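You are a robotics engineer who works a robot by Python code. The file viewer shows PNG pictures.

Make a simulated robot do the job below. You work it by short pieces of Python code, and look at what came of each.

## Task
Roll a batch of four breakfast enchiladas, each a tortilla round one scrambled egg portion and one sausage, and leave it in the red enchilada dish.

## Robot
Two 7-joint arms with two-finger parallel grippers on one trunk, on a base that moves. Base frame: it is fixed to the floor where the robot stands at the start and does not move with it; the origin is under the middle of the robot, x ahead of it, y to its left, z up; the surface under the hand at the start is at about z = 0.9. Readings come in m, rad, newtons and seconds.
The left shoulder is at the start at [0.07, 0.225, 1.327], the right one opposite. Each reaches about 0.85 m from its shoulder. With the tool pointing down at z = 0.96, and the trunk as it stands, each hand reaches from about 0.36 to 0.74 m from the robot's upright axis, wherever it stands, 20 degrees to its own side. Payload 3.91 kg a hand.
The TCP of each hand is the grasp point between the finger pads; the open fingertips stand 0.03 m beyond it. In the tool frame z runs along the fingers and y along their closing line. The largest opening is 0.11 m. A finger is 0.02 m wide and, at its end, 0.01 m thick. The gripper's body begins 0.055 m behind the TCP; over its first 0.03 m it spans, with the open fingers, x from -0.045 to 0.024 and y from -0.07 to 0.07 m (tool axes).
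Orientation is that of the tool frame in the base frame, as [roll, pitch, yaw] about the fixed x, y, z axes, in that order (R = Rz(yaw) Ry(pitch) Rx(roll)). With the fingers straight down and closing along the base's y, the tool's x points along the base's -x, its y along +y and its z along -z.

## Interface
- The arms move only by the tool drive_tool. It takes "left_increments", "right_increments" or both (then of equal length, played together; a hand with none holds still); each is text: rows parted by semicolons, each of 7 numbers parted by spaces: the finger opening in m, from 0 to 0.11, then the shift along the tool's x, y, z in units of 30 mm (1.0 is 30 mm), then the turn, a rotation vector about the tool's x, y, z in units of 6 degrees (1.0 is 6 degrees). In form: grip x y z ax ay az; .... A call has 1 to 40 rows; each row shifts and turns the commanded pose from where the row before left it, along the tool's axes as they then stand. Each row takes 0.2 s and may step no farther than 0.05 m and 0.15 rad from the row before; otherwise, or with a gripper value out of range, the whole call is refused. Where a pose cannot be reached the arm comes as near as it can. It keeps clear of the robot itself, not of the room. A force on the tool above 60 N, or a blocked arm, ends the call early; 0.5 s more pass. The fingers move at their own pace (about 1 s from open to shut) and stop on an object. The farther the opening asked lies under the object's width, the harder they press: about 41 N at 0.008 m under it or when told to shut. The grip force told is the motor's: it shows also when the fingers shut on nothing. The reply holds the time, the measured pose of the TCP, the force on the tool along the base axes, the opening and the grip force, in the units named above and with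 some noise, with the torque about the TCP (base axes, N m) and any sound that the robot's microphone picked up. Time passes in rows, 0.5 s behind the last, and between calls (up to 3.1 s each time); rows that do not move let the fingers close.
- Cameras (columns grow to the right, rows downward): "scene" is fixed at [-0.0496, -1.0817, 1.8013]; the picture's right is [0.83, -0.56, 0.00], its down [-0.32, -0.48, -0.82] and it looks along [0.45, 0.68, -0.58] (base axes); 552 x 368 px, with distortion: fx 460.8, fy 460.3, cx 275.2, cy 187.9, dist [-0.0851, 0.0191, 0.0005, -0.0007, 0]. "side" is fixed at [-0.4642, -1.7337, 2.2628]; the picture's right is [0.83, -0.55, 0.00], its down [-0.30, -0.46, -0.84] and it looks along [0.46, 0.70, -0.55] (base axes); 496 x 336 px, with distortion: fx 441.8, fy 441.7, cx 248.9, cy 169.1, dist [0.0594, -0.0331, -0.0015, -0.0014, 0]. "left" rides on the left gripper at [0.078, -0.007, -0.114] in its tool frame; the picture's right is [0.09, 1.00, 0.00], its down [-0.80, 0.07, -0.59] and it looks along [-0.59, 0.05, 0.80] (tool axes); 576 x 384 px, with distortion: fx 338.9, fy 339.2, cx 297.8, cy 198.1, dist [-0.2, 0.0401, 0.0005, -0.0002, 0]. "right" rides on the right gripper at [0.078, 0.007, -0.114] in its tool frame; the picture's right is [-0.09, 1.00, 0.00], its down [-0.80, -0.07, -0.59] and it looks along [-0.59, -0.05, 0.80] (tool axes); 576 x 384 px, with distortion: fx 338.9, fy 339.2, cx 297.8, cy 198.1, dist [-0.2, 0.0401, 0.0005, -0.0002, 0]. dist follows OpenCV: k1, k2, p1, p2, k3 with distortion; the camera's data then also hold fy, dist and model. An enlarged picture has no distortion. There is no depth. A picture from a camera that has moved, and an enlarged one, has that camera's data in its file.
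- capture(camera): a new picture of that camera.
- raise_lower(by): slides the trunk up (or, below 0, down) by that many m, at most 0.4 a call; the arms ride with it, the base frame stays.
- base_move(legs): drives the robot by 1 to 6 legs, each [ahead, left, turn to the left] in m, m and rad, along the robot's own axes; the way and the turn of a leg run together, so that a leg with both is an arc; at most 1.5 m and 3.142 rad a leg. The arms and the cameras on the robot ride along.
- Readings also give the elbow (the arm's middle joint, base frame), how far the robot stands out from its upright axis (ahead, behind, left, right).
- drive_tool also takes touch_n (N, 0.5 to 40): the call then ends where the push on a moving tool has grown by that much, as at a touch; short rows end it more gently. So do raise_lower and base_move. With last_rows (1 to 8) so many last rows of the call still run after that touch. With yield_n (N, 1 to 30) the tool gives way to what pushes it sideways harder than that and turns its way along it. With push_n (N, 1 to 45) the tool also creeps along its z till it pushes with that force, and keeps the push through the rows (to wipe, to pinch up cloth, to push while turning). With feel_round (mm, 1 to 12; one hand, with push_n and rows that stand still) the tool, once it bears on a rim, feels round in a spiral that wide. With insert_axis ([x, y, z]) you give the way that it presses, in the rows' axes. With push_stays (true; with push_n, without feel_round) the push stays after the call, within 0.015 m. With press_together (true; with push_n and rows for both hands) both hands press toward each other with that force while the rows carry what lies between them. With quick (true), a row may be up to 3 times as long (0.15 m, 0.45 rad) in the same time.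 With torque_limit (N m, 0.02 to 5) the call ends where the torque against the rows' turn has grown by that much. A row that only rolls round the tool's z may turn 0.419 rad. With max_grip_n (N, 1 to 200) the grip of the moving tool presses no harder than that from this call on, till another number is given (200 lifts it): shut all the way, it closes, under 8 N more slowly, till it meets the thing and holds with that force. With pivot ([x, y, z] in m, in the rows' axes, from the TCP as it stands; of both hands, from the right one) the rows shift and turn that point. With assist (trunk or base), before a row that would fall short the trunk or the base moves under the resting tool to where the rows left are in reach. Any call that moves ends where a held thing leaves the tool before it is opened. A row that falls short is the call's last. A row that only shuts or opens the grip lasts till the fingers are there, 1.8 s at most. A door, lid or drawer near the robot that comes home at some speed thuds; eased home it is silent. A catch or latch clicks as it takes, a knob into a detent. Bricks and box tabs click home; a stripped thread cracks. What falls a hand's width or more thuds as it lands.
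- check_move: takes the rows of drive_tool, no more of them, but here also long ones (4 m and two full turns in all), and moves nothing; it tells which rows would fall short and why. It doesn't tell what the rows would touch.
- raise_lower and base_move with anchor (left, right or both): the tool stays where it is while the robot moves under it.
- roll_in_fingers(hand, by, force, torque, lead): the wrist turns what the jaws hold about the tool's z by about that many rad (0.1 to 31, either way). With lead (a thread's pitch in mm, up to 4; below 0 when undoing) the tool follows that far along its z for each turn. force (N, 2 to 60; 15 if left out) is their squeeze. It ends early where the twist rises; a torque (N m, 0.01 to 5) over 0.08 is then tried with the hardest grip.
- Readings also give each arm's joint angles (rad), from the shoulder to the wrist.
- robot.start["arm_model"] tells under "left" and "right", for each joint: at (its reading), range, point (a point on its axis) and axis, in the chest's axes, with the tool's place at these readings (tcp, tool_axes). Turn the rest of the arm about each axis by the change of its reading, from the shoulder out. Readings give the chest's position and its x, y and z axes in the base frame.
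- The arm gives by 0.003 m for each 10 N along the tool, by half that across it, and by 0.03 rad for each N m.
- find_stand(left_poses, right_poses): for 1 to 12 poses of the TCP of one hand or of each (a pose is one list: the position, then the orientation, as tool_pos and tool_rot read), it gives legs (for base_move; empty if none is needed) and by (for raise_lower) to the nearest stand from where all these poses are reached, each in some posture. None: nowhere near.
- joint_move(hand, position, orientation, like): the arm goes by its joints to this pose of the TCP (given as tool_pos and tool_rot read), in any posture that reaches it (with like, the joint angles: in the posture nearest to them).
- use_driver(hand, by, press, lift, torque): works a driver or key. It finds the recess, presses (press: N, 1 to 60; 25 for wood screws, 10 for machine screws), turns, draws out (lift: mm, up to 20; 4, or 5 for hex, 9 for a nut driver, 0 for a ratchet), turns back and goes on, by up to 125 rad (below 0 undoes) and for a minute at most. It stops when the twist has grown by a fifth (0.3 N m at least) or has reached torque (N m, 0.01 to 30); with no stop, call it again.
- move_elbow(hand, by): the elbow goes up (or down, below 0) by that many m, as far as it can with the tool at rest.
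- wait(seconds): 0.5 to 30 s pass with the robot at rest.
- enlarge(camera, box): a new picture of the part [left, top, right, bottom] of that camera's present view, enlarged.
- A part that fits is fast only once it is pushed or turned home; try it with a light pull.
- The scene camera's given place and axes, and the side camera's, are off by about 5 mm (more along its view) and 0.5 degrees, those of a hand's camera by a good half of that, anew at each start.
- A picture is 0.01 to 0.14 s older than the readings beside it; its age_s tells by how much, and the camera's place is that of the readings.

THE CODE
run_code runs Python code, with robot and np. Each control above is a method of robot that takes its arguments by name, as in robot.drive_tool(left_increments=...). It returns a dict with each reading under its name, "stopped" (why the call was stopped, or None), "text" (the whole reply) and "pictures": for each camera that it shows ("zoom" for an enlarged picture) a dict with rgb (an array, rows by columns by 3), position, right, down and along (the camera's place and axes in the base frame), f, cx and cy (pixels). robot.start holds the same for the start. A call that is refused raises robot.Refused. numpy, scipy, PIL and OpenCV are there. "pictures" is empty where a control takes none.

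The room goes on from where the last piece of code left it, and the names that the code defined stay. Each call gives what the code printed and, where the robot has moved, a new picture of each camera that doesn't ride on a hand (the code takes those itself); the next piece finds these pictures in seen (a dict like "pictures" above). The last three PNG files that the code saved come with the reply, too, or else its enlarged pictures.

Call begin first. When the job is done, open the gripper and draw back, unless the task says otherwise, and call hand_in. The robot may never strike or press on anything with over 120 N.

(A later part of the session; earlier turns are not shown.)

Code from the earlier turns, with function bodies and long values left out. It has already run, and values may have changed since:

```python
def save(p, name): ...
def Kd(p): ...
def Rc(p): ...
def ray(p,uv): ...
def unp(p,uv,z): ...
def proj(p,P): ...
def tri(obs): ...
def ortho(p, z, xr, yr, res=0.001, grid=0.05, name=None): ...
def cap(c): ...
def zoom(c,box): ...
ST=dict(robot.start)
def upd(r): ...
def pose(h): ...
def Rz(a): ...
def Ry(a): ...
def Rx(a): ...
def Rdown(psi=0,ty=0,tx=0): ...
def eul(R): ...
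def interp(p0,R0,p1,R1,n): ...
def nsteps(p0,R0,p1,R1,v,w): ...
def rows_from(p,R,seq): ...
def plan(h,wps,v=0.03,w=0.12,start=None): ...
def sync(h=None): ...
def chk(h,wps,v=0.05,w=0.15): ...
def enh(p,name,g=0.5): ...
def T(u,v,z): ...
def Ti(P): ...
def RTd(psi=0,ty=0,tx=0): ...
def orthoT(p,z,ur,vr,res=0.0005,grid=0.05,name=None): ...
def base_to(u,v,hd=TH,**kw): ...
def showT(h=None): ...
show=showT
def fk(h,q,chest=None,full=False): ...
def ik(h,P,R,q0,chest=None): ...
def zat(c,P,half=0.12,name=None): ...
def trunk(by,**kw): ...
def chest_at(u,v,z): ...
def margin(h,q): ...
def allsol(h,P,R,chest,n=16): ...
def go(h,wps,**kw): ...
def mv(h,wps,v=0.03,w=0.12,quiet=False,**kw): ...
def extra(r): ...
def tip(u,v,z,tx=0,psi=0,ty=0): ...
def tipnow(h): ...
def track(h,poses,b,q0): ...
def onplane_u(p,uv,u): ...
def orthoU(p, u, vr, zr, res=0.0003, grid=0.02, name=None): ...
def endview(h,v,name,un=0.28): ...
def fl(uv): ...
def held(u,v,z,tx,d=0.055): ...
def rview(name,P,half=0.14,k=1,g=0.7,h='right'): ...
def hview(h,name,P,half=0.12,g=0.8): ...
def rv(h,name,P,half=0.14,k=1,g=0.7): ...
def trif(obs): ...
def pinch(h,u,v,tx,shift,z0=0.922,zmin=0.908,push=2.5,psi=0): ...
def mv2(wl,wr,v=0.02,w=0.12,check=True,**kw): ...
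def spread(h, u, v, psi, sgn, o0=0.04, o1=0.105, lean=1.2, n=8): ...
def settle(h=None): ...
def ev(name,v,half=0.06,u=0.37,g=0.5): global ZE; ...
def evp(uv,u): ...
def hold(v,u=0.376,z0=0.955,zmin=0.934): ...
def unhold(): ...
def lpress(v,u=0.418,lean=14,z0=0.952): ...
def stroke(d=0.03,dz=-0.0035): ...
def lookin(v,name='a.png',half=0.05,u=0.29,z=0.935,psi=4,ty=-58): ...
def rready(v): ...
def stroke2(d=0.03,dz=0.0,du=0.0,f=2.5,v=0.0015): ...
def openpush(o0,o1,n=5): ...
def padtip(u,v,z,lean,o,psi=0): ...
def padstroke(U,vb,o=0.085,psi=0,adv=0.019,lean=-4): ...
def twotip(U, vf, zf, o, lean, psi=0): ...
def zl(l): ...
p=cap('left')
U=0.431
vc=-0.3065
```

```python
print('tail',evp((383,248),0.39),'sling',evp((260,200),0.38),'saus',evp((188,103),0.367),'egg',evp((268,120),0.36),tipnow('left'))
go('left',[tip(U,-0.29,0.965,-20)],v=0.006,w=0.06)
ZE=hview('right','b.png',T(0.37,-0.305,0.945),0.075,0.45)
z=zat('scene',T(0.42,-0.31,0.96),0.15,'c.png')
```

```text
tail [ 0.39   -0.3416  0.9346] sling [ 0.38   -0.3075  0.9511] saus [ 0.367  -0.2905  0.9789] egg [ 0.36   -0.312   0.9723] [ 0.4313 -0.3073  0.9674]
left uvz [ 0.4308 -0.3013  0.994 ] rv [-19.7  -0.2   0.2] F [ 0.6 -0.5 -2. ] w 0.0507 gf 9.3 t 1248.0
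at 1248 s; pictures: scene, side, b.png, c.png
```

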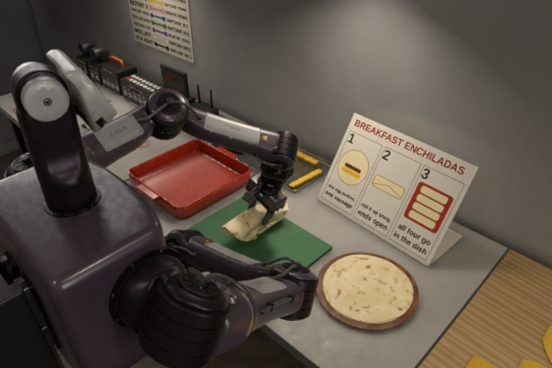

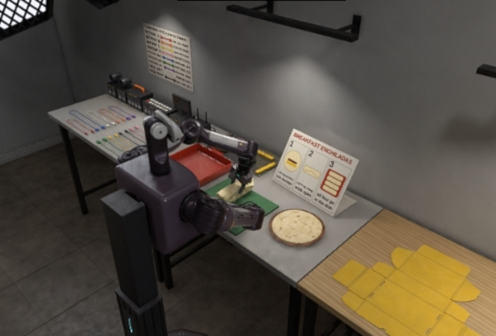

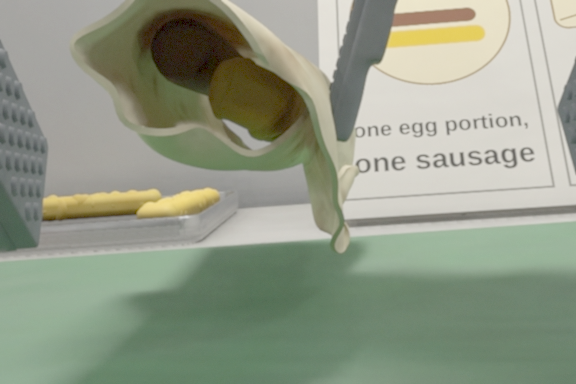

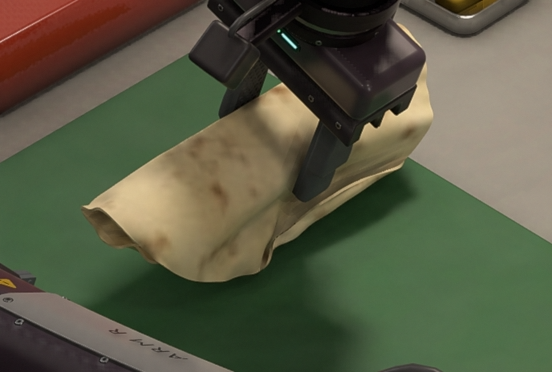

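```python
print('tail',evp((340,252),0.39),'sling',evp((250,170),0.38))
go('left',[tip(U,-0.29,0.954,-20),tip(U,-0.303,0.948,-20),tip(U,-0.315,0.938,-18)],v=0.003,w=0.06)
ev('a.png',-0.315,0.065,g=0.45)
go('left',[tip(U,-0.328,0.929,-12),tip(U,-0.338,0.923,-3)],v=0.003,w=0.06)
ev('b.png',-0.325,0.065,g=0.45)
z=zat('scene',T(0.42,-0.33,0.93),0.15,'c.png')
```

```text
tail [ 0.39   -0.3177  0.9229] sling [ 0.38   -0.294   0.9489]
left uvz [ 0.4305 -0.3243  0.9686] rv [-17.8  -0.3   0.1] F [ 1.5 -0.5 -1.6] w 0.051 gf 9.8 t 1252.0
left uvz [ 0.4309 -0.3388  0.9554] rv [-2.5 -0.4  0.1] F [-0.4 -0.  -0.9] w 0.0508 gf 8.8 t 1254.6
at 1255 s; pictures: scene, side, a.png, b.png, c.png
```

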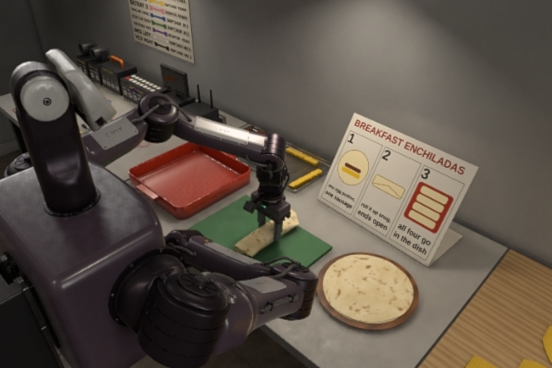

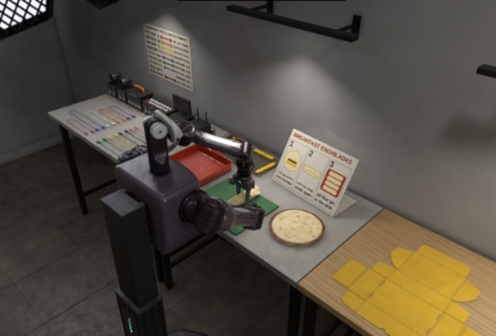

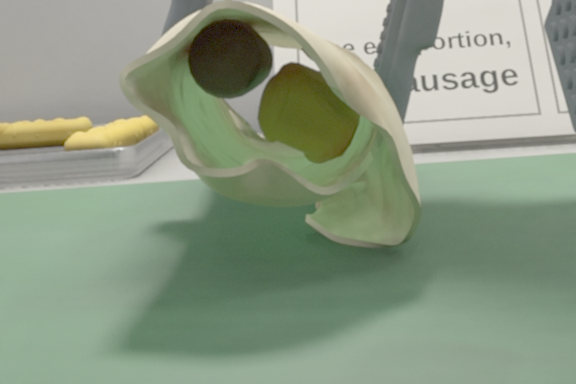

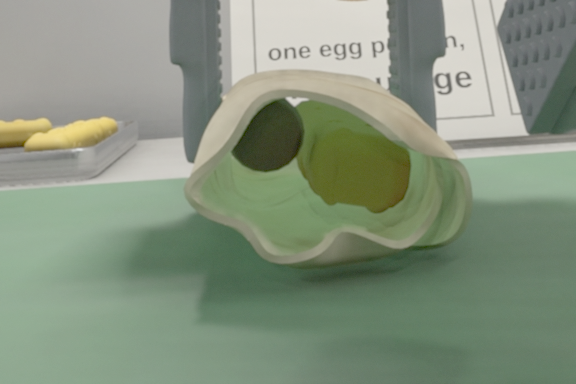

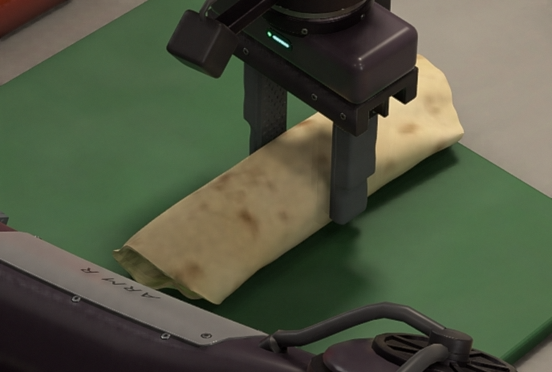

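```python
go('left',[tip(U,-0.335,0.95,0),tip(U,-0.33,1.02,0)],v=0.012)
go('right',[tip(0.275,-0.36,0.99,0,4,-55),tip(0.33,-0.52,1.08,0,0,-25)],v=0.03,quiet=True)
base_to(-0.13,-0.22)
show()
print(tipnow('left'))
p=cap('left'); save(p,'a.png')
z=zat('scene',T(0.45,0.0,0.96),0.25,'c.png')
```

```text
left uvz [ 0.4312 -0.3294  1.053 ] rv [ 0.  -0.2 -0. ] F [ 0.4 -0.1 -1.4] w 0.0508 gf 9.3 t 1256.9
base [-0.132 -0.221  0.   ] 12.719663051904275
left uvz [ 0.4635 -0.0793  1.0521] rv [ 0.  -0.2  0.1] F [ 0.   0.2 -1.5] w 0.0505 gf 8.5 t 1270.3
right uvz [ 0.3503 -0.2729  1.1087] rv [  0.1 -26.1  -0. ] F [ 0.4  0.2 -0.3] w 0.0897 gf 0.0 t 1270.3
[ 0.4637 -0.0793  1.0221]
at 1270 s; pictures: scene, side, a.png, c.png
```

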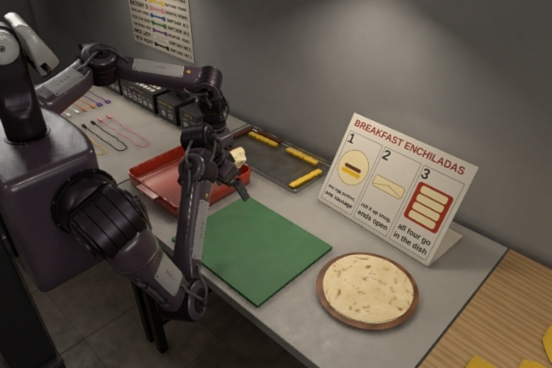

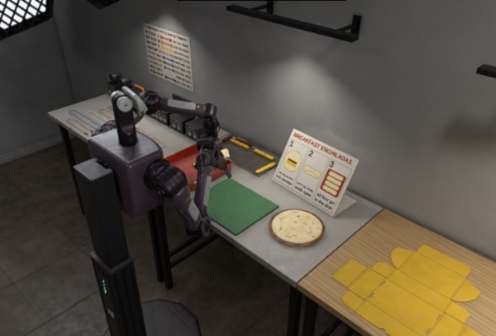

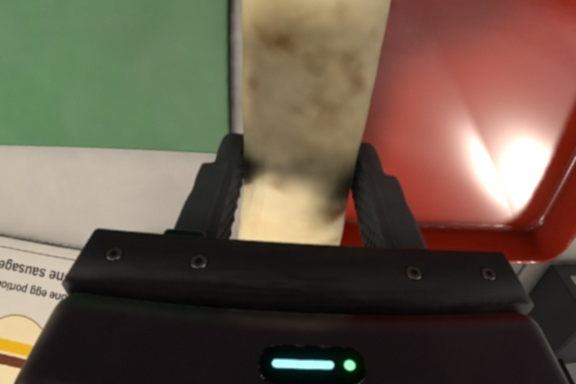

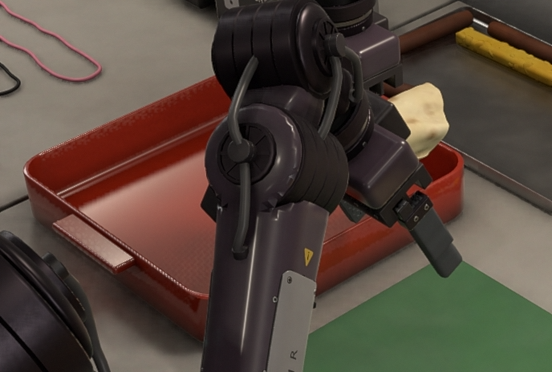

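```python
go('left',[tip(0.455,0.02,1.02,-10)],v=0.02)
try:
    go('right',[tip(0.30,-0.15,1.06,0,8,-32),tip(0.30,-0.07,1.04,0,8,-32)+(0.11,)],v=0.03)
except RuntimeError: pass
chk('left',[tip(0.455,0.02,0.96,-20),tip(0.455,-0.005,0.93,-18),tip(0.455,-0.033,0.913,0)])
ZE=hview('right','a.png',T(0.42,0.0,0.95),0.16,0.7)
p=cap('right'); orthoT(p,0.956,(0.28,0.64),(-0.14,0.24),0.0005,0.02,'b.png')
z=zat('scene',T(0.45,0.0,0.96),0.25,'c.png')
```

```text
left uvz [0.4549 0.0149 1.051 ] rv [-9.9  0.   0.3] F [ 0.6 -0.6 -1.6] w 0.0505 gf 8.4 t 1271.8
right uvz [ 0.2847 -0.0719  1.0661] rv [ -2.3 -31.8  -7.6] F [ 0.1  0.6 -0.1] w 0.1097 gf 0.1 t 1274.2
every row is in reach
at 1274 s; pictures: scene, side, a.png, b.png, c.png
```

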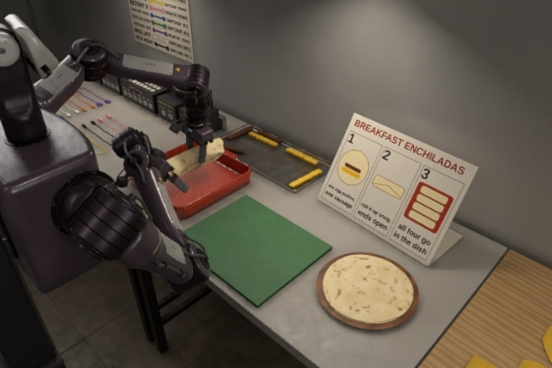

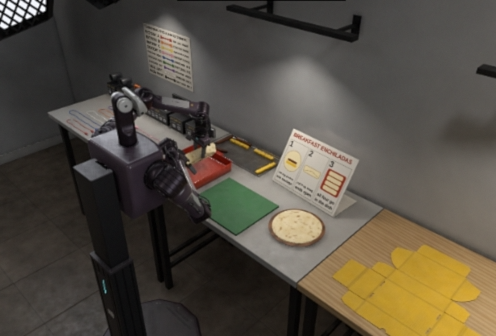

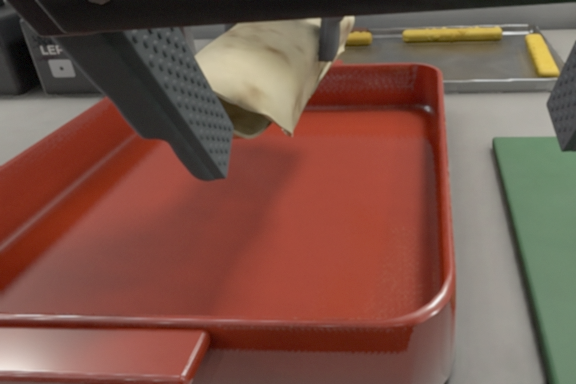

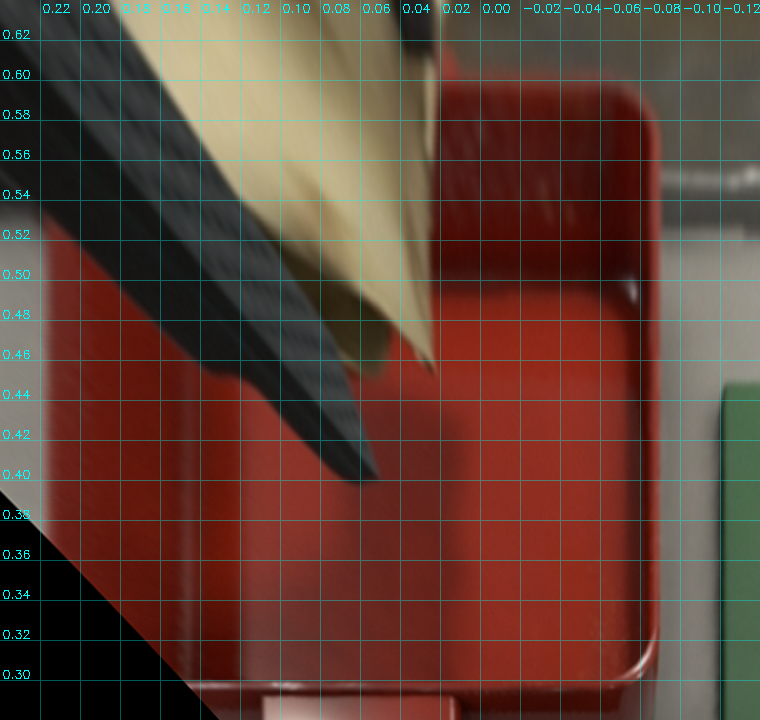

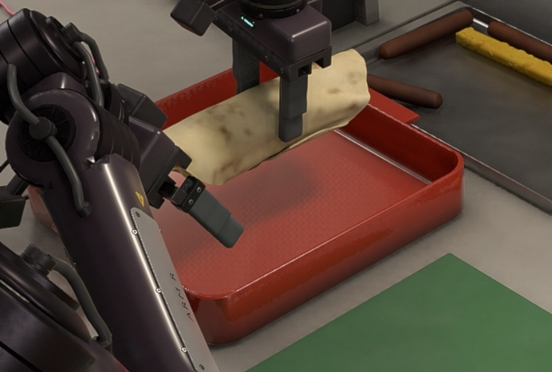

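```python
UD=0.452; v0=0.017; dz=-0.006
go('left',[tip(UD,v0,0.975,-20)],v=0.012,w=0.08,quiet=True)
settle('left')
go('left',[tip(UD,v0,0.954+dz,-20),tip(UD,v0-0.013,0.948+dz,-20),tip(UD,v0-0.025,0.938+dz,-18)],v=0.003,w=0.06)
ZE=hview('right','a.png',T(0.40,-0.02,0.93),0.08,0.6)
go('left',[tip(UD,v0-0.038,0.929+dz,-12),tip(UD,v0-0.048,0.923+dz,-3)],v=0.003,w=0.06)
print(tipnow('left'))
ZE=hview('right','b.png',T(0.40,-0.02,0.93),0.08,0.6)
z=zat('scene',T(0.45,-0.02,0.94),0.15,'c.png')
```

```text
offset left [-0.0013  0.0012  0.0001]
left uvz [ 0.4538 -0.0196  0.9617] rv [-18.3  -0.1   0.1] F [-0.4 -0.3 -2.1] w 0.0505 gf 8.2 t 1280.8
left uvz [ 0.453  -0.033   0.9484] rv [-3.1 -0.3  0.1] F [1.  0.5 1.3] w 0.0505 gf 8.5 t 1282.7
[ 0.4532 -0.0314  0.9184]
at 1283 s; pictures: scene, side, a.png, b.png, c.png
```

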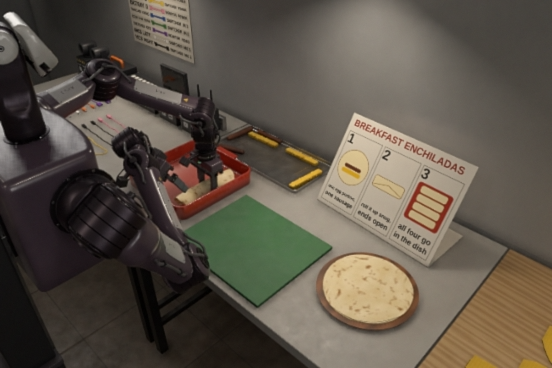

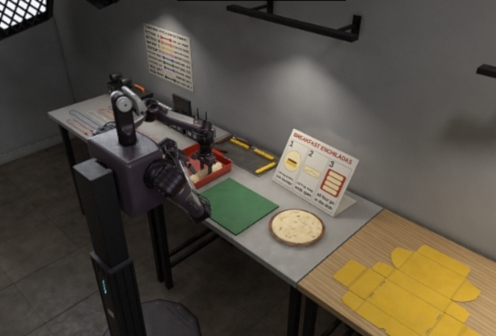

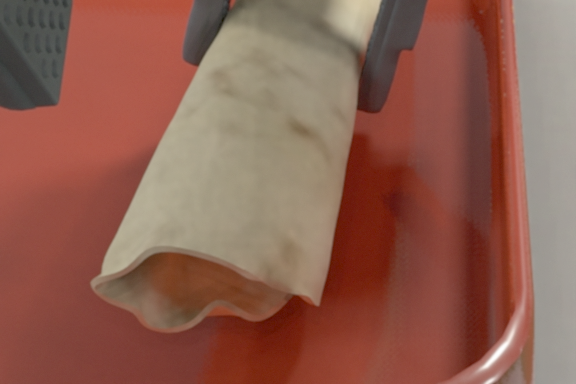

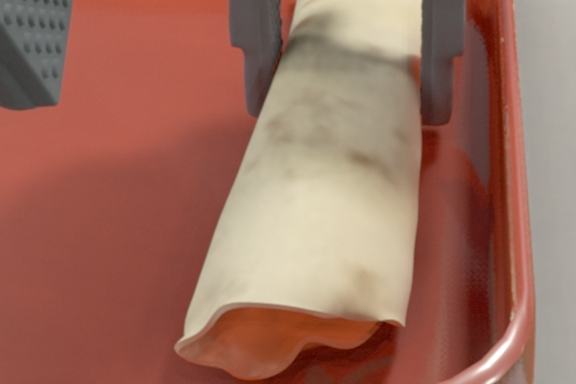

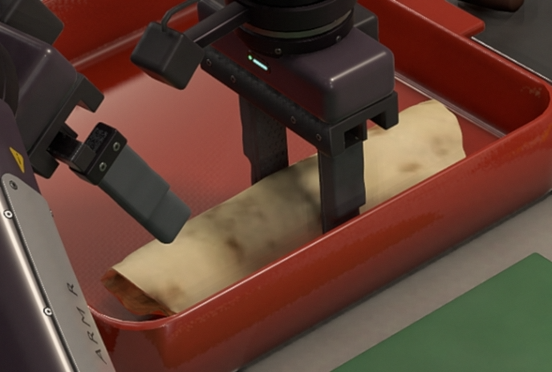

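```python
mv('left',[tip(UD,-0.036,0.9172,0)],v=0.002)
mv('left',[(None,None,0.058,1),(None,None,0.058,3)],max_grip_n=200)
ZE=hview('right','a.png',T(0.40,-0.02,0.93),0.08,0.6)
mv('left',[tip(UD,-0.036,0.97,0)],v=0.008,quiet=True)
go('left',[tip(0.42,-0.02,1.05,0)+(0.11,)],v=0.03,quiet=True)
ZE=hview('right','b.png',T(0.42,-0.02,0.93),0.11,0.6)
p=cap('left'); orthoT(p,0.925,(0.30,0.62),(-0.12,0.08),0.0004,0.02,'c.png')
```

```text
left uvz [ 0.4545 -0.037   0.9488] rv [-0.1  0.1  0.2] F [0.6 0.5 0.5] w 0.0505 gf 8.3 t 1283.5
left uvz [ 0.4542 -0.037   0.9483] rv [-0.1  0.1  0.3] F [-0.4  0.2  0.2] w 0.0582 gf 0.1 t 1284.9
at 1288 s; pictures: scene, side, a.png, b.png, c.png
```

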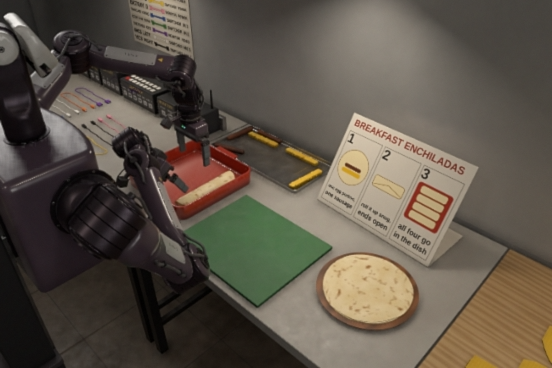

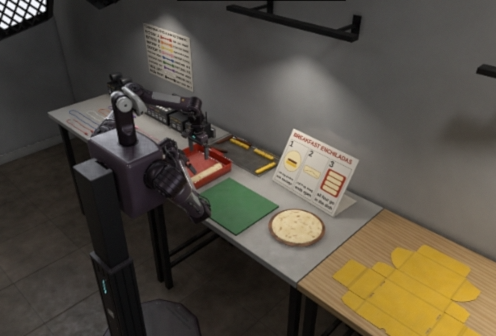

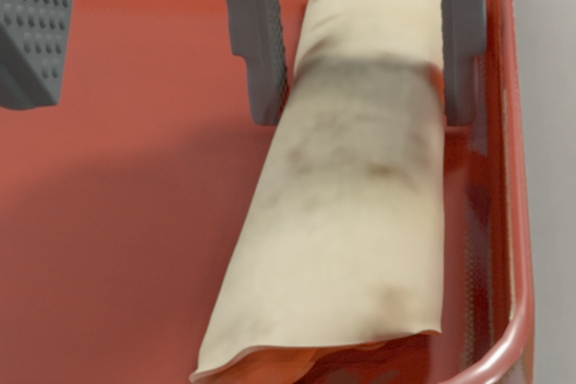

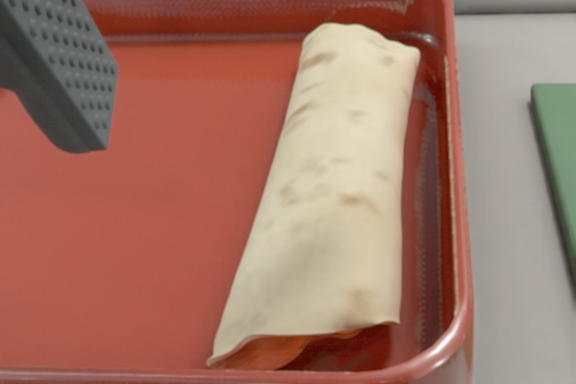

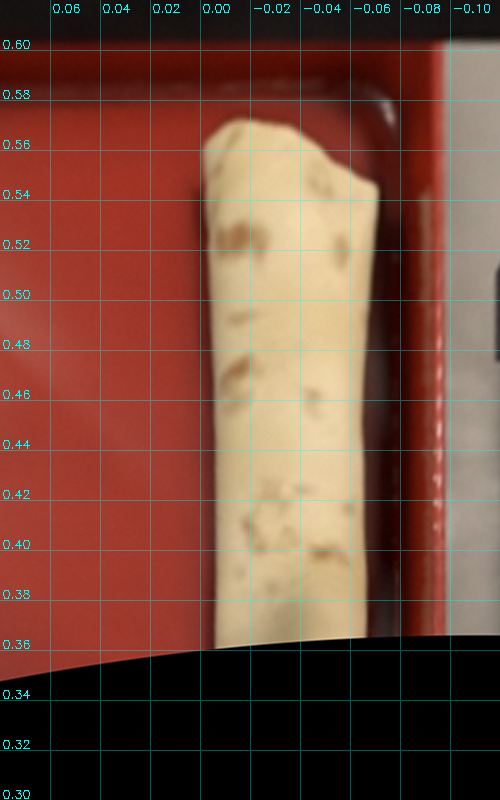

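```python
def nudge(u,v_from,v_to,z=0.9155,o=0.06):
    go('left',[tip(u,v_from+0.016,0.99,0,-90)+(o,)],v=0.03,w=0.15,quiet=True,max_grip_n=200)
    go('left',[tip(u,v_from+0.016,0.945,0,-90)],v=0.015,quiet=True)
    settle('left')
    mv('left',[tip(u,v_from+0.016,z,0,-90)],v=0.005,touch_n=3)
    zz=max(z,tipnow('left')[2]+0.001)
    mv('left',[tip(u,v_to+0.01,zz,0,-90)],v=0.003,touch_n=4)
    print(tipnow('left'))
    t=tipnow('left')
    mv('left',[tip(u,t[1]+0.006,zz+0.002,0,-90),tip(u,t[1]+0.008,0.99,0,-90)],v=0.012,quiet=True)
    go('left',[tip(u-0.04,t[1],1.05,0,0)+(0.11,)],v=0.03,w=0.15,quiet=True)
go('right',[tip(0.27,-0.08,1.06,0,8,-32)],v=0.03,quiet=True)
nudge(0.452,-0.005,-0.021)
ZE=hview('right','b.png',T(0.42,-0.02,0.93),0.11,0.6)
p=cap('left'); orthoT(p,0.925,(0.30,0.62),(-0.12,0.08),0.0004,0.02,'c.png')
```

```text
offset left [ 0.0009 -0.0015 -0.001 ]
left uvz [0.4521 0.0089 0.9457] rv [-0.   0.3 89.7] F [-0.2 -0.8  0.6] w 0.0598 gf 0.1 t 1295.0
left uvz [ 0.4525 -0.0118  0.9475] rv [-0.   0.3 89.7] F [-0.7  0.2  1.3] w 0.0598 gf 0.1 t 1296.9
[ 0.4524 -0.0117  0.9175]
at 1302 s; pictures: scene, side, b.png, c.png
```

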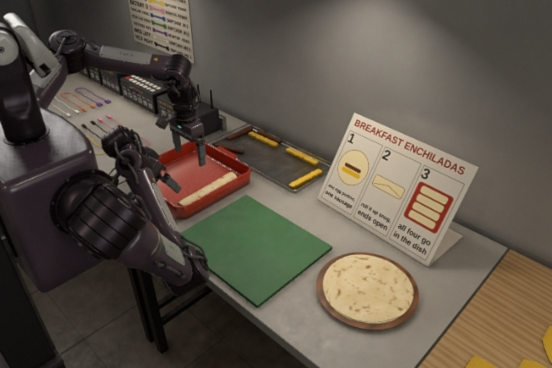

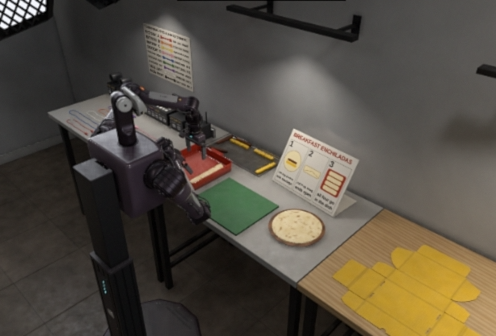

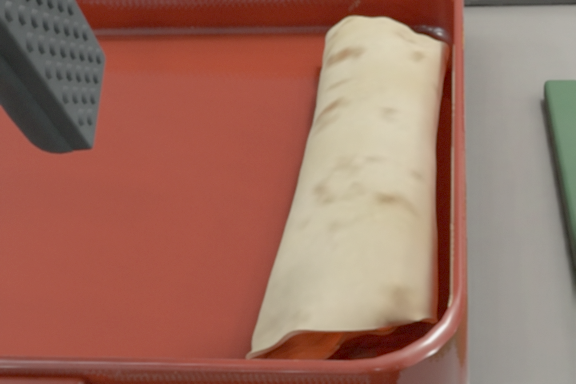

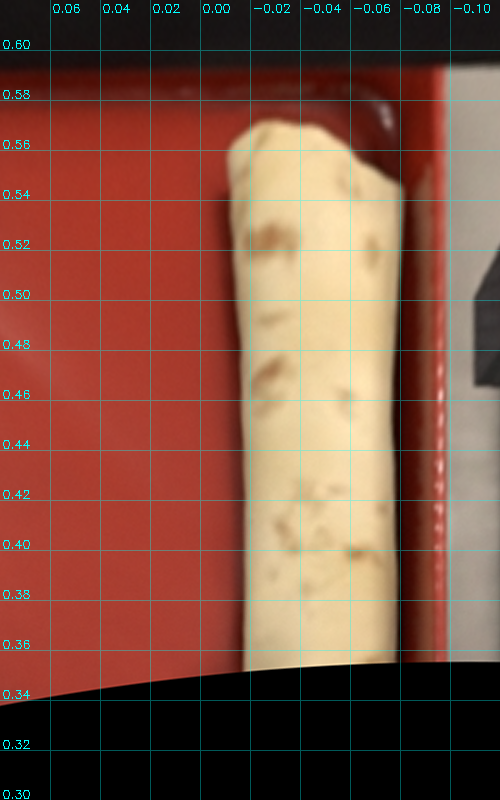

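```python
go('left',[tip(0.38,0.02,1.10,0,0)],v=0.04,quiet=True)
go('right',[tip(0.31,-0.25,1.10,0,0,-15),tip(0.34,-0.42,1.10,0,0,0)],v=0.04,quiet=True)
base_to(-0.10,-0.40)
go('right',[tip(0.42,-0.66,1.07,0,0,0)],v=0.04)
p=cap('right'); orthoT(p,0.914,(0.32,0.62),(-0.80,-0.50),0.0004,0.02,'a.png')
z=zat('side',T(0.47,-0.65,0.91),0.15,'b.png')
print(ST['right_joint angles'])
```

```text
NOT MOVED: right hand would fall short: row 2, 3, 4, 5, 6, 7, 8 (row 2: joint 6 at its end (1 is at the shoulder); short by 0.03 m and 0.052 rad; another posture of the arm reaches the last pose; with assist the robot looks for a place from which the rows are in reach)
Traceback (most recent call last):
  File "code214", line 2, in <module>
    go('right',[tip(0.31,-0.25,1.10,0,0,-15),tip(0.34,-0.42,1.10,0,0,0)],v=0.04,quiet=True)
    ~~^^^^^^^^^^^^^^^^^^^^^^^^^^^^^^^^^^^^^^^^^^^^^^^^^^^^^^^^^^^^^^^^^^^^^^^^^^^^^^^^^^^^^
  File "code21", line 6, in go
    print('NOT MOVED:',r['text']); raise RuntimeError('unreachable')
                                   ^^^^^^^^^^^^^^^^^^^^^^^^^^^^^^^^^
RuntimeError: unreachable
at 1303 s; pictures: scene, side
```

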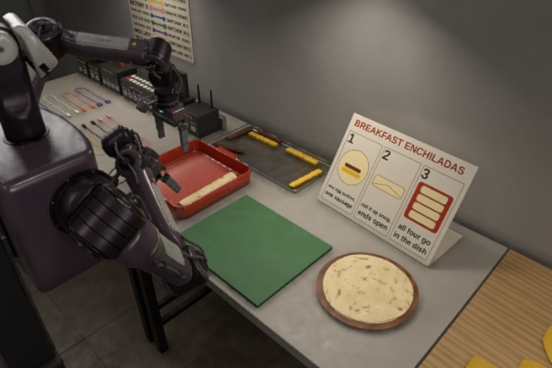

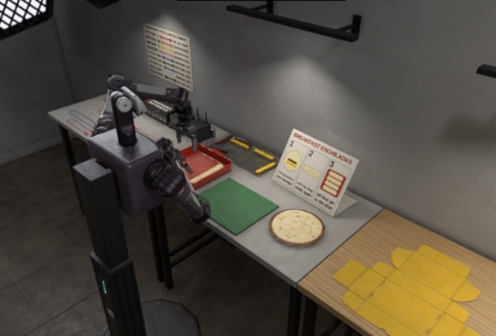

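```python
print(ST['right_joint angles'],Ti(ST['right_elbow']))
go('right',[tip(0.30,-0.25,1.08,0,0,-35)],v=0.04,quiet=True)
r=upd(robot.move_elbow(hand='right',by=0.3)); extra(r); sync('right')
print(ST['right_joint angles'],Ti(ST['right_elbow']))
chk('right',[tip(0.34,-0.42,1.10,0,0,0)])
```

```text
[0.517, -0.082, -1.131, 1.936, -0.112, -1.929, 1.121] [ 0.09736015 -0.40049407  1.0639    ]
  >> right hand out of reach, approached as far as the arm can: row 1
[0.906, 0.489, -1.445, 2.29, 0.937, -2.005, 0.562] [ 0.16011715 -0.5669801   1.1524    ]
right hand would fall short: row 2, 3, 4, 5 (row 2: joint 6 at its end (1 is at the shoulder); short by 0.033 m and 0.122 rad; another posture of the arm reaches the last pose; with assist the robot looks for a place from which the rows are in reach)
at 1306 s; pictures: scene, side
```

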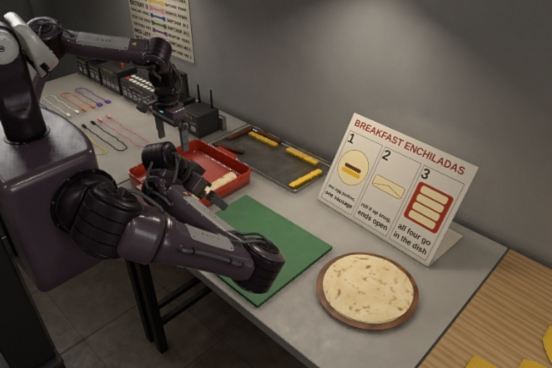

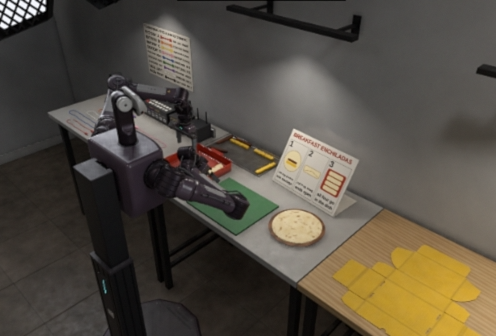

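```python
print(robot.start['arm_model']['right']['at'], robot.start['arm_model']['right']['tool_axes'])
from scipy.spatial.transform import Rotation as Rot
def jmove(h,pr,like):
    P,R=pr[0],pr[1]
    r=upd(robot.joint_move(hand=h,position=[float(x) for x in P],orientation=[float(x) for x in Rot.from_matrix(R).as_euler('xyz')],like=like)); extra(r); sync(h); show(h); print(ST[h+'_joint angles'])
LIKE=[2.1,0.35,-2.0,1.5,-1.4,0.6,2.7]
go('right',[tip(0.32,-0.36,1.14,0,0,-50)],v=0.04)
jmove('right',tip(0.38,-0.45,1.13,0,0,0),LIKE)
```

```text
[-0.31695, 2.55219, 0.29932, 1.46346, -1.46433, 0.92712, 1.8415] [[-0.9999, 0.0, -0.0112], [0.0, 1.0, -0.0005], [0.0112, -0.0005, -0.9999]]
NOT MOVED: right hand would fall short: row 3 (row 3: joint 4, 5 at its end (1 is at the shoulder); short by 0.016 m and 0.035 rad; the last pose is in reach with the trunk moved by 0.05 m; with assist the robot looks for a place from which the rows are in reach)
Traceback (most recent call last):
  File "code216", line 7, in <module>
    go('right',[tip(0.32,-0.36,1.14,0,0,-50)],v=0.04)
    ~~^^^^^^^^^^^^^^^^^^^^^^^^^^^^^^^^^^^^^^^^^^^^^^^
  File "code21", line 6, in go
    print('NOT MOVED:',r['text']); raise RuntimeError('unreachable')
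                                   ^^^^^^^^^^^^^^^^^^^^^^^^^^^^^^^^^
RuntimeError: unreachable
at 1306 s; pictures: scene, side
```

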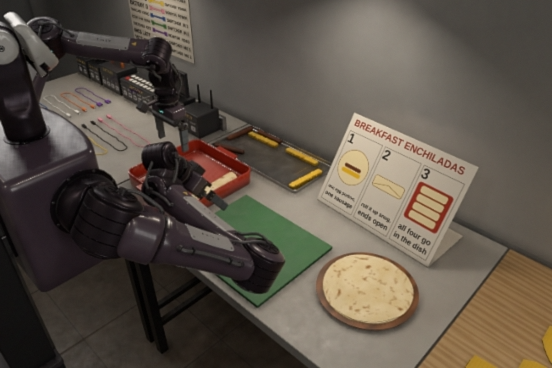

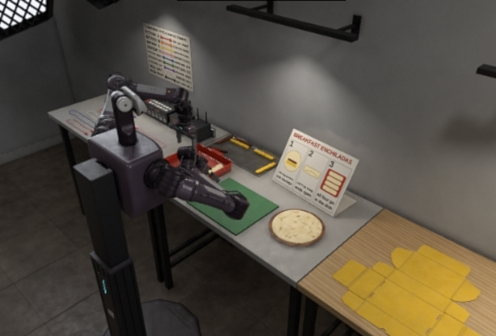

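```python
print(tipnow('right'))
jmove('right',tip(0.40,-0.42,1.13,0,0,0),LIKE)
```

```text
[ 0.3014 -0.2484  1.081 ]
right uvz [ 0.4003 -0.4187  1.1618] rv [-0.2  0.1  0.1] F [-0.1 -0.2 -0.9] w 0.1097 gf 0.1 t 1310.1
[2.218, 0.576, -2.176, 1.611, -1.326, 0.522, 2.515]
at 1310 s; pictures: scene, side
```

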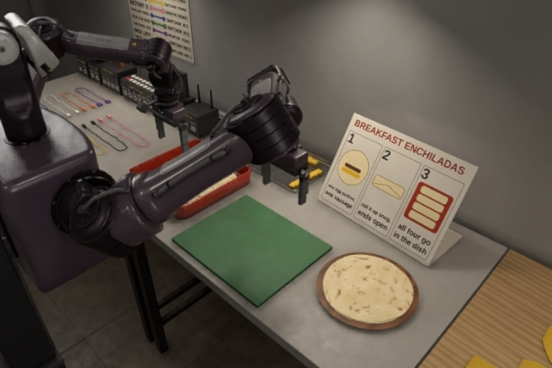

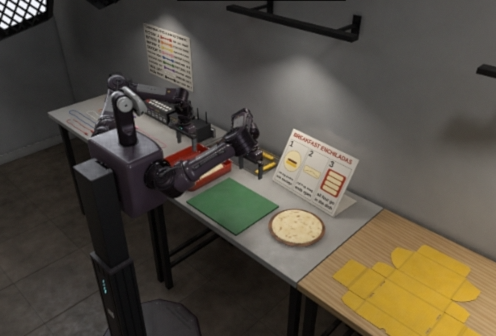

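```python
base_to(-0.10,-0.33)
go('right',[tip(0.42,-0.66,1.07,0,0,0)],v=0.04)
p=cap('right'); orthoT(p,0.914,(0.32,0.62),(-0.80,-0.50),0.0004,0.02,'a.png')
z=zat('right',T(0.37,-0.65,0.91),0.06,'b.png')
chk('right',[tip(0.471,-0.735,0.915),tip(0.46,-0.70,1.05),tip(0.43,-0.5,1.16),tip(0.40,-0.21,1.15),tip(0.40,-0.40,0.93)])
```

```text
base [-0.096  -0.3279  0.    ] 12.3185925953127
right uvz [ 0.42   -0.6609  1.0991] rv [-0.1  0.1  0. ] F [-0.4 -0.3 -0.6] w 0.1097 gf 0.0 t 1313.8
every row is in reach
at 1314 s; pictures: scene, side, a.png, b.png
```

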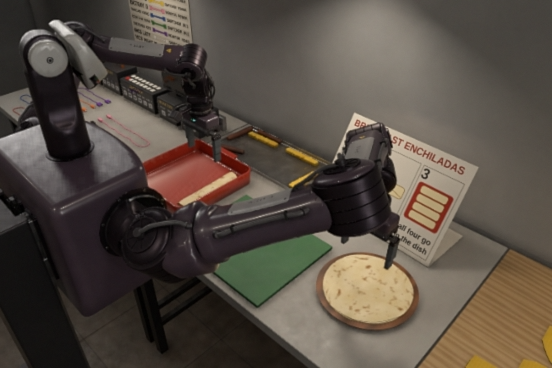

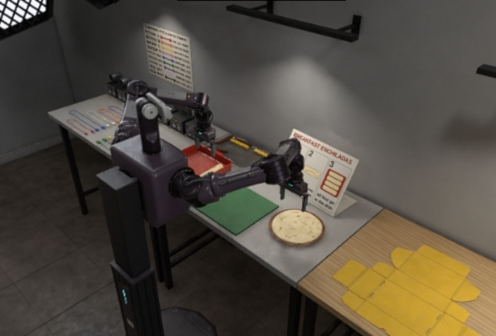

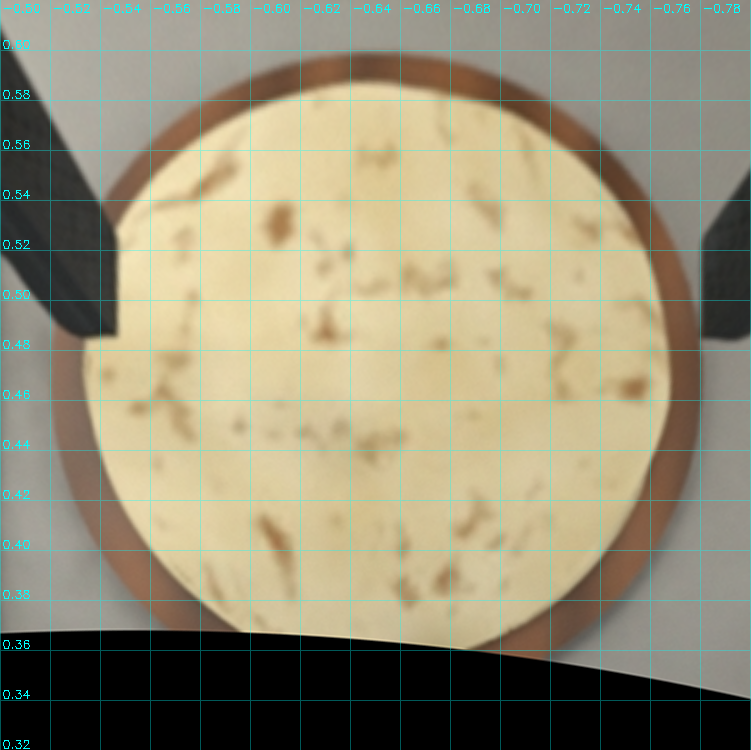

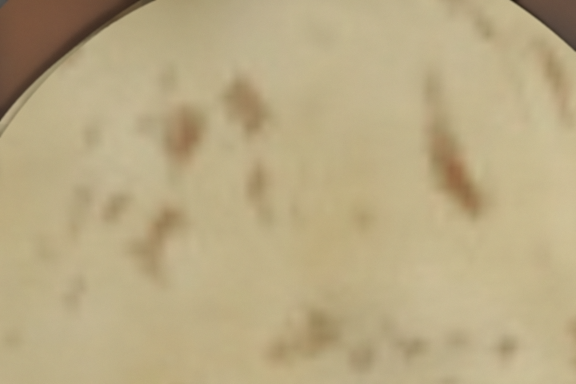

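```python
def take_tortilla(u=0.47,v=-0.733):
    go('right',[tip(u,v,0.96)+(0.04,),(None,None,0.04,1),tip(u,v,0.935)],v=0.03,quiet=True,max_grip_n=200)
    settle('right')
    mv('right',[tip(u,v,0.924)],v=0.008,quiet=True)
    mv('right',[tip(u,v,0.905)],v=0.002,touch_n=1.5); print(tipnow('right'))
    mv('right',[(None,None,0.04,3)],push_n=2,quiet=True)
    mv('right',[(None,None,0.0,1),(None,None,0.0,3)],push_n=2,max_grip_n=12); print(tipnow('right'))
take_tortilla()
hview('right','a.png',T(0.47,-0.733,0.92),0.07)
mv('right',[tip(0.47,-0.728,0.945)],v=0.008)
zat('side',T(0.47,-0.68,0.92),0.15,'b.png')
zat('scene',T(0.47,-0.70,0.92),0.12,'c.png')
```

```text
offset right [0.0014 0.0005 0.0008]
  >> stopped in row 6 (right hand): the force on the tool changed by as much as was asked; the commanded pose now lies on the row's line, as far along as the tool got
right uvz [ 0.4683 -0.7341  0.9458] rv [ 0.1 -0.2  0. ] F [0.2 0.2 0.4] w 0.0402 gf 0.0 t 1319.5
[ 0.4684 -0.7342  0.9158]
right uvz [ 0.4684 -0.734   0.9456] rv [ 0.   0.1 -0. ] F [0.2 0.4 2.6] w 0.0034 gf 11.3 t 1323.9
[ 0.4684 -0.734   0.9156]
right uvz [ 0.4679 -0.7285  0.9744] rv [ 0.   0.1 -0.1] F [-0.2 -0.1  0.4] w 0.0034 gf 11.3 t 1325.2
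at 1325 s; pictures: scene, side, a.png, b.png, c.png
```

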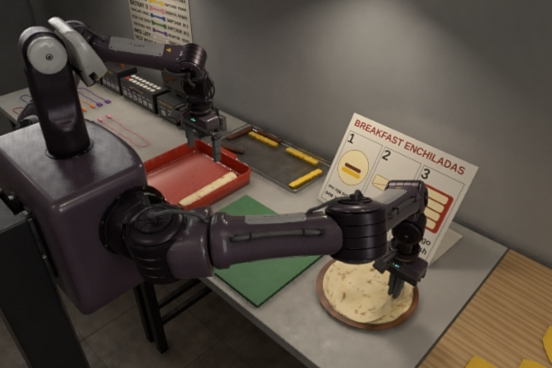

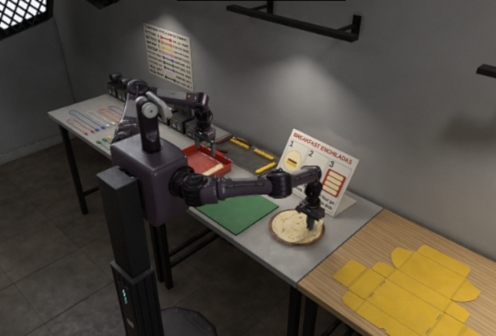

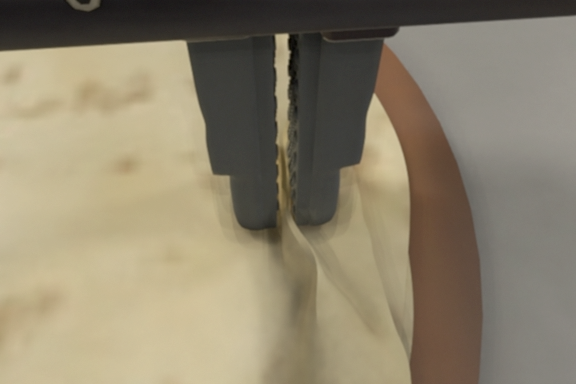

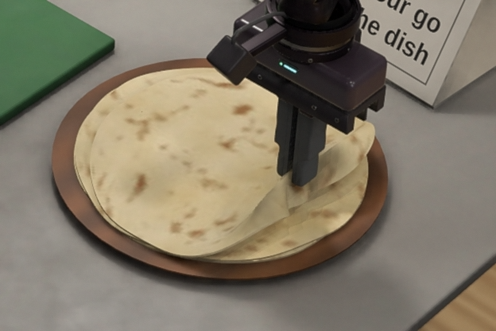

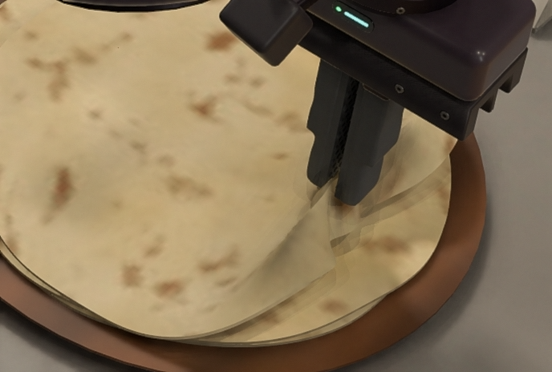

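```python
go('left',[tip(0.38,0.12,1.12,0,0)],v=0.05,quiet=True)
go('right',[tip(0.468,-0.715,0.99),tip(0.468,-0.68,1.04),tip(0.465,-0.635,1.085),tip(0.46,-0.60,1.12)],v=0.015)
zat('side',T(0.47,-0.62,0.98),0.25,'a.png')
go('right',[tip(0.40,-0.30,1.125),tip(0.40,-0.17,1.12)],v=0.025)
upd(robot.wait(seconds=1))
zat('scene',T(0.40,-0.2,1.0),0.22,'b.png')
zat('side',T(0.42,-0.4,0.98),0.4,'c.png')
```

```text
right uvz [ 0.4582 -0.6     1.1492] rv [ 0.1  0.1 -0.1] F [ 0.5 -0.2 -0.9] w 0.0034 gf 11.0 t 1332.0
NOT MOVED: right hand would fall short: row 10 (row 10: the arm would meet the robot's body; short by 0.027 m and 0.0 rad; no clear posture reaches the last pose from here; it does with the base 0.0 m ahead and 0.1 to the left; it does with the tool turned by [0.14, 0.227, 0.0] rad about the base axes; with assist the robot looks for a place from which the rows are in reach)
Traceback (most recent call last):
  File "code220", line 4, in <module>
    go('right',[tip(0.40,-0.30,1.125),tip(0.40,-0.17,1.12)],v=0.025)
    ~~^^^^^^^^^^^^^^^^^^^^^^^^^^^^^^^^^^^^^^^^^^^^^^^^^^^^^^^^^^^^^^
  File "code21", line 6, in go
    print('NOT MOVED:',r['text']); raise RuntimeError('unreachable')
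                                   ^^^^^^^^^^^^^^^^^^^^^^^^^^^^^^^^^
RuntimeError: unreachable
at 1333 s; pictures: scene, side, a.png
```

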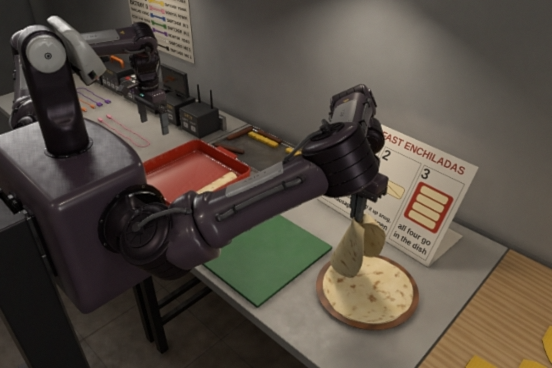

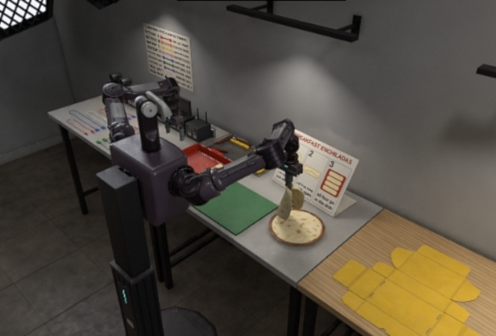

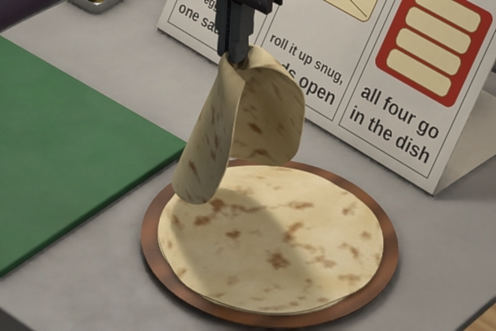

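```python
go('right',[tip(0.40,-0.45,1.125)],v=0.025,quiet=True)
base_to(-0.10,-0.15)
go('right',[tip(0.40,-0.19,1.115)],v=0.02)
upd(robot.wait(seconds=1))
zat('scene',T(0.40,-0.2,1.0),0.22,'b.png')
zat('side',T(0.42,-0.25,0.98),0.3,'c.png')
```

```text
base [-0.1034 -0.1505  0.    ] 12.37588837482578
right uvz [ 0.399  -0.1898  1.1443] rv [-0.1 -0.2  0. ] F [ 1.2  0.2 -0.6] w 0.0034 gf 11.5 t 1343.1
at 1345 s; pictures: scene, side, b.png, c.png
```

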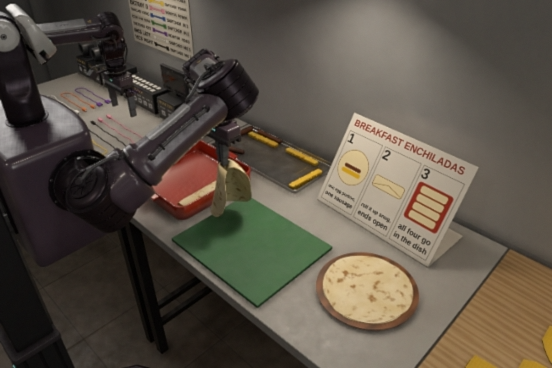

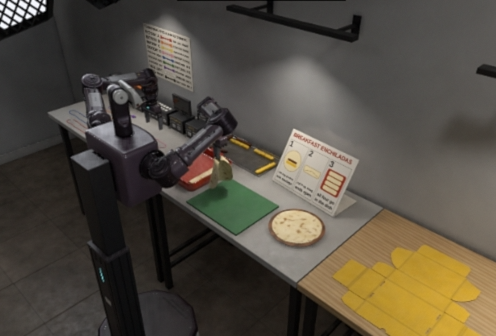

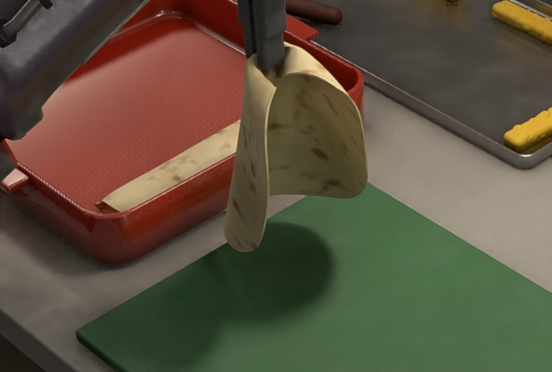

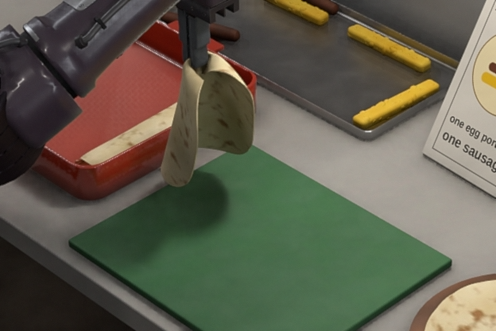

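```python
go('right',[tip(0.40,-0.215,1.115,35)],v=0.02,w=0.1)
upd(robot.wait(seconds=1))
zat('scene',T(0.40,-0.2,1.0),0.22,'b.png')
zat('side',T(0.42,-0.25,0.98),0.3,'c.png')
hview('right','a.png',T(0.40,-0.2,1.0),0.15)
```

```text
NOT MOVED: right hand would fall short: row 5 (row 5: the arm would meet the robot's body; short by 0.002 m and 0.122 rad; no clear posture reaches the last pose from here; it does with the base 0.071 m ahead and 0.071 to the left; it does with the tool turned by [0.262, 0.052, 0.0] rad about the base axes; with assist the robot looks for a place from which the rows are in reach)
Traceback (most recent call last):
  File "code222", line 1, in <module>
    go('right',[tip(0.40,-0.215,1.115,35)],v=0.02,w=0.1)
    ~~^^^^^^^^^^^^^^^^^^^^^^^^^^^^^^^^^^^^^^^^^^^^^^^^^^
  File "code21", line 6, in go
    print('NOT MOVED:',r['text']); raise RuntimeError('unreachable')
                                   ^^^^^^^^^^^^^^^^^^^^^^^^^^^^^^^^^
RuntimeError: unreachable
at 1349 s; pictures: scene, side
```

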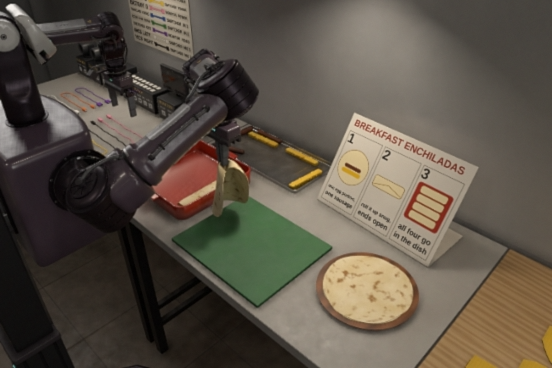

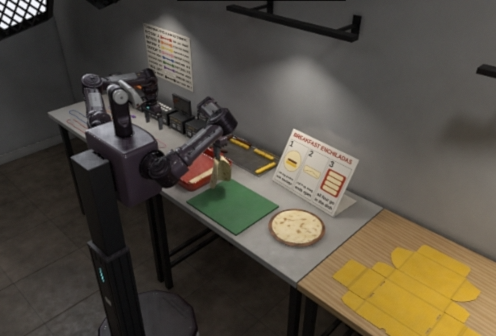

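```python
go('right',[tip(0.40,-0.195,1.10,18),tip(0.40,-0.205,1.088,18),tip(0.40,-0.24,1.072,20),tip(0.40,-0.275,1.045,20)],v=0.008,w=0.1)
zat('scene',T(0.40,-0.25,0.97),0.2,'b.png')
zat('side',T(0.42,-0.25,0.96),0.25,'c.png')
```

```text
right uvz [ 0.3996 -0.2644  1.0736] rv [20.  -0.2 -0.1] F [-0.2  0.5  0.4] w 0.0034 gf 11.4 t 1354.8
at 1355 s; pictures: scene, side, b.png, c.png
```

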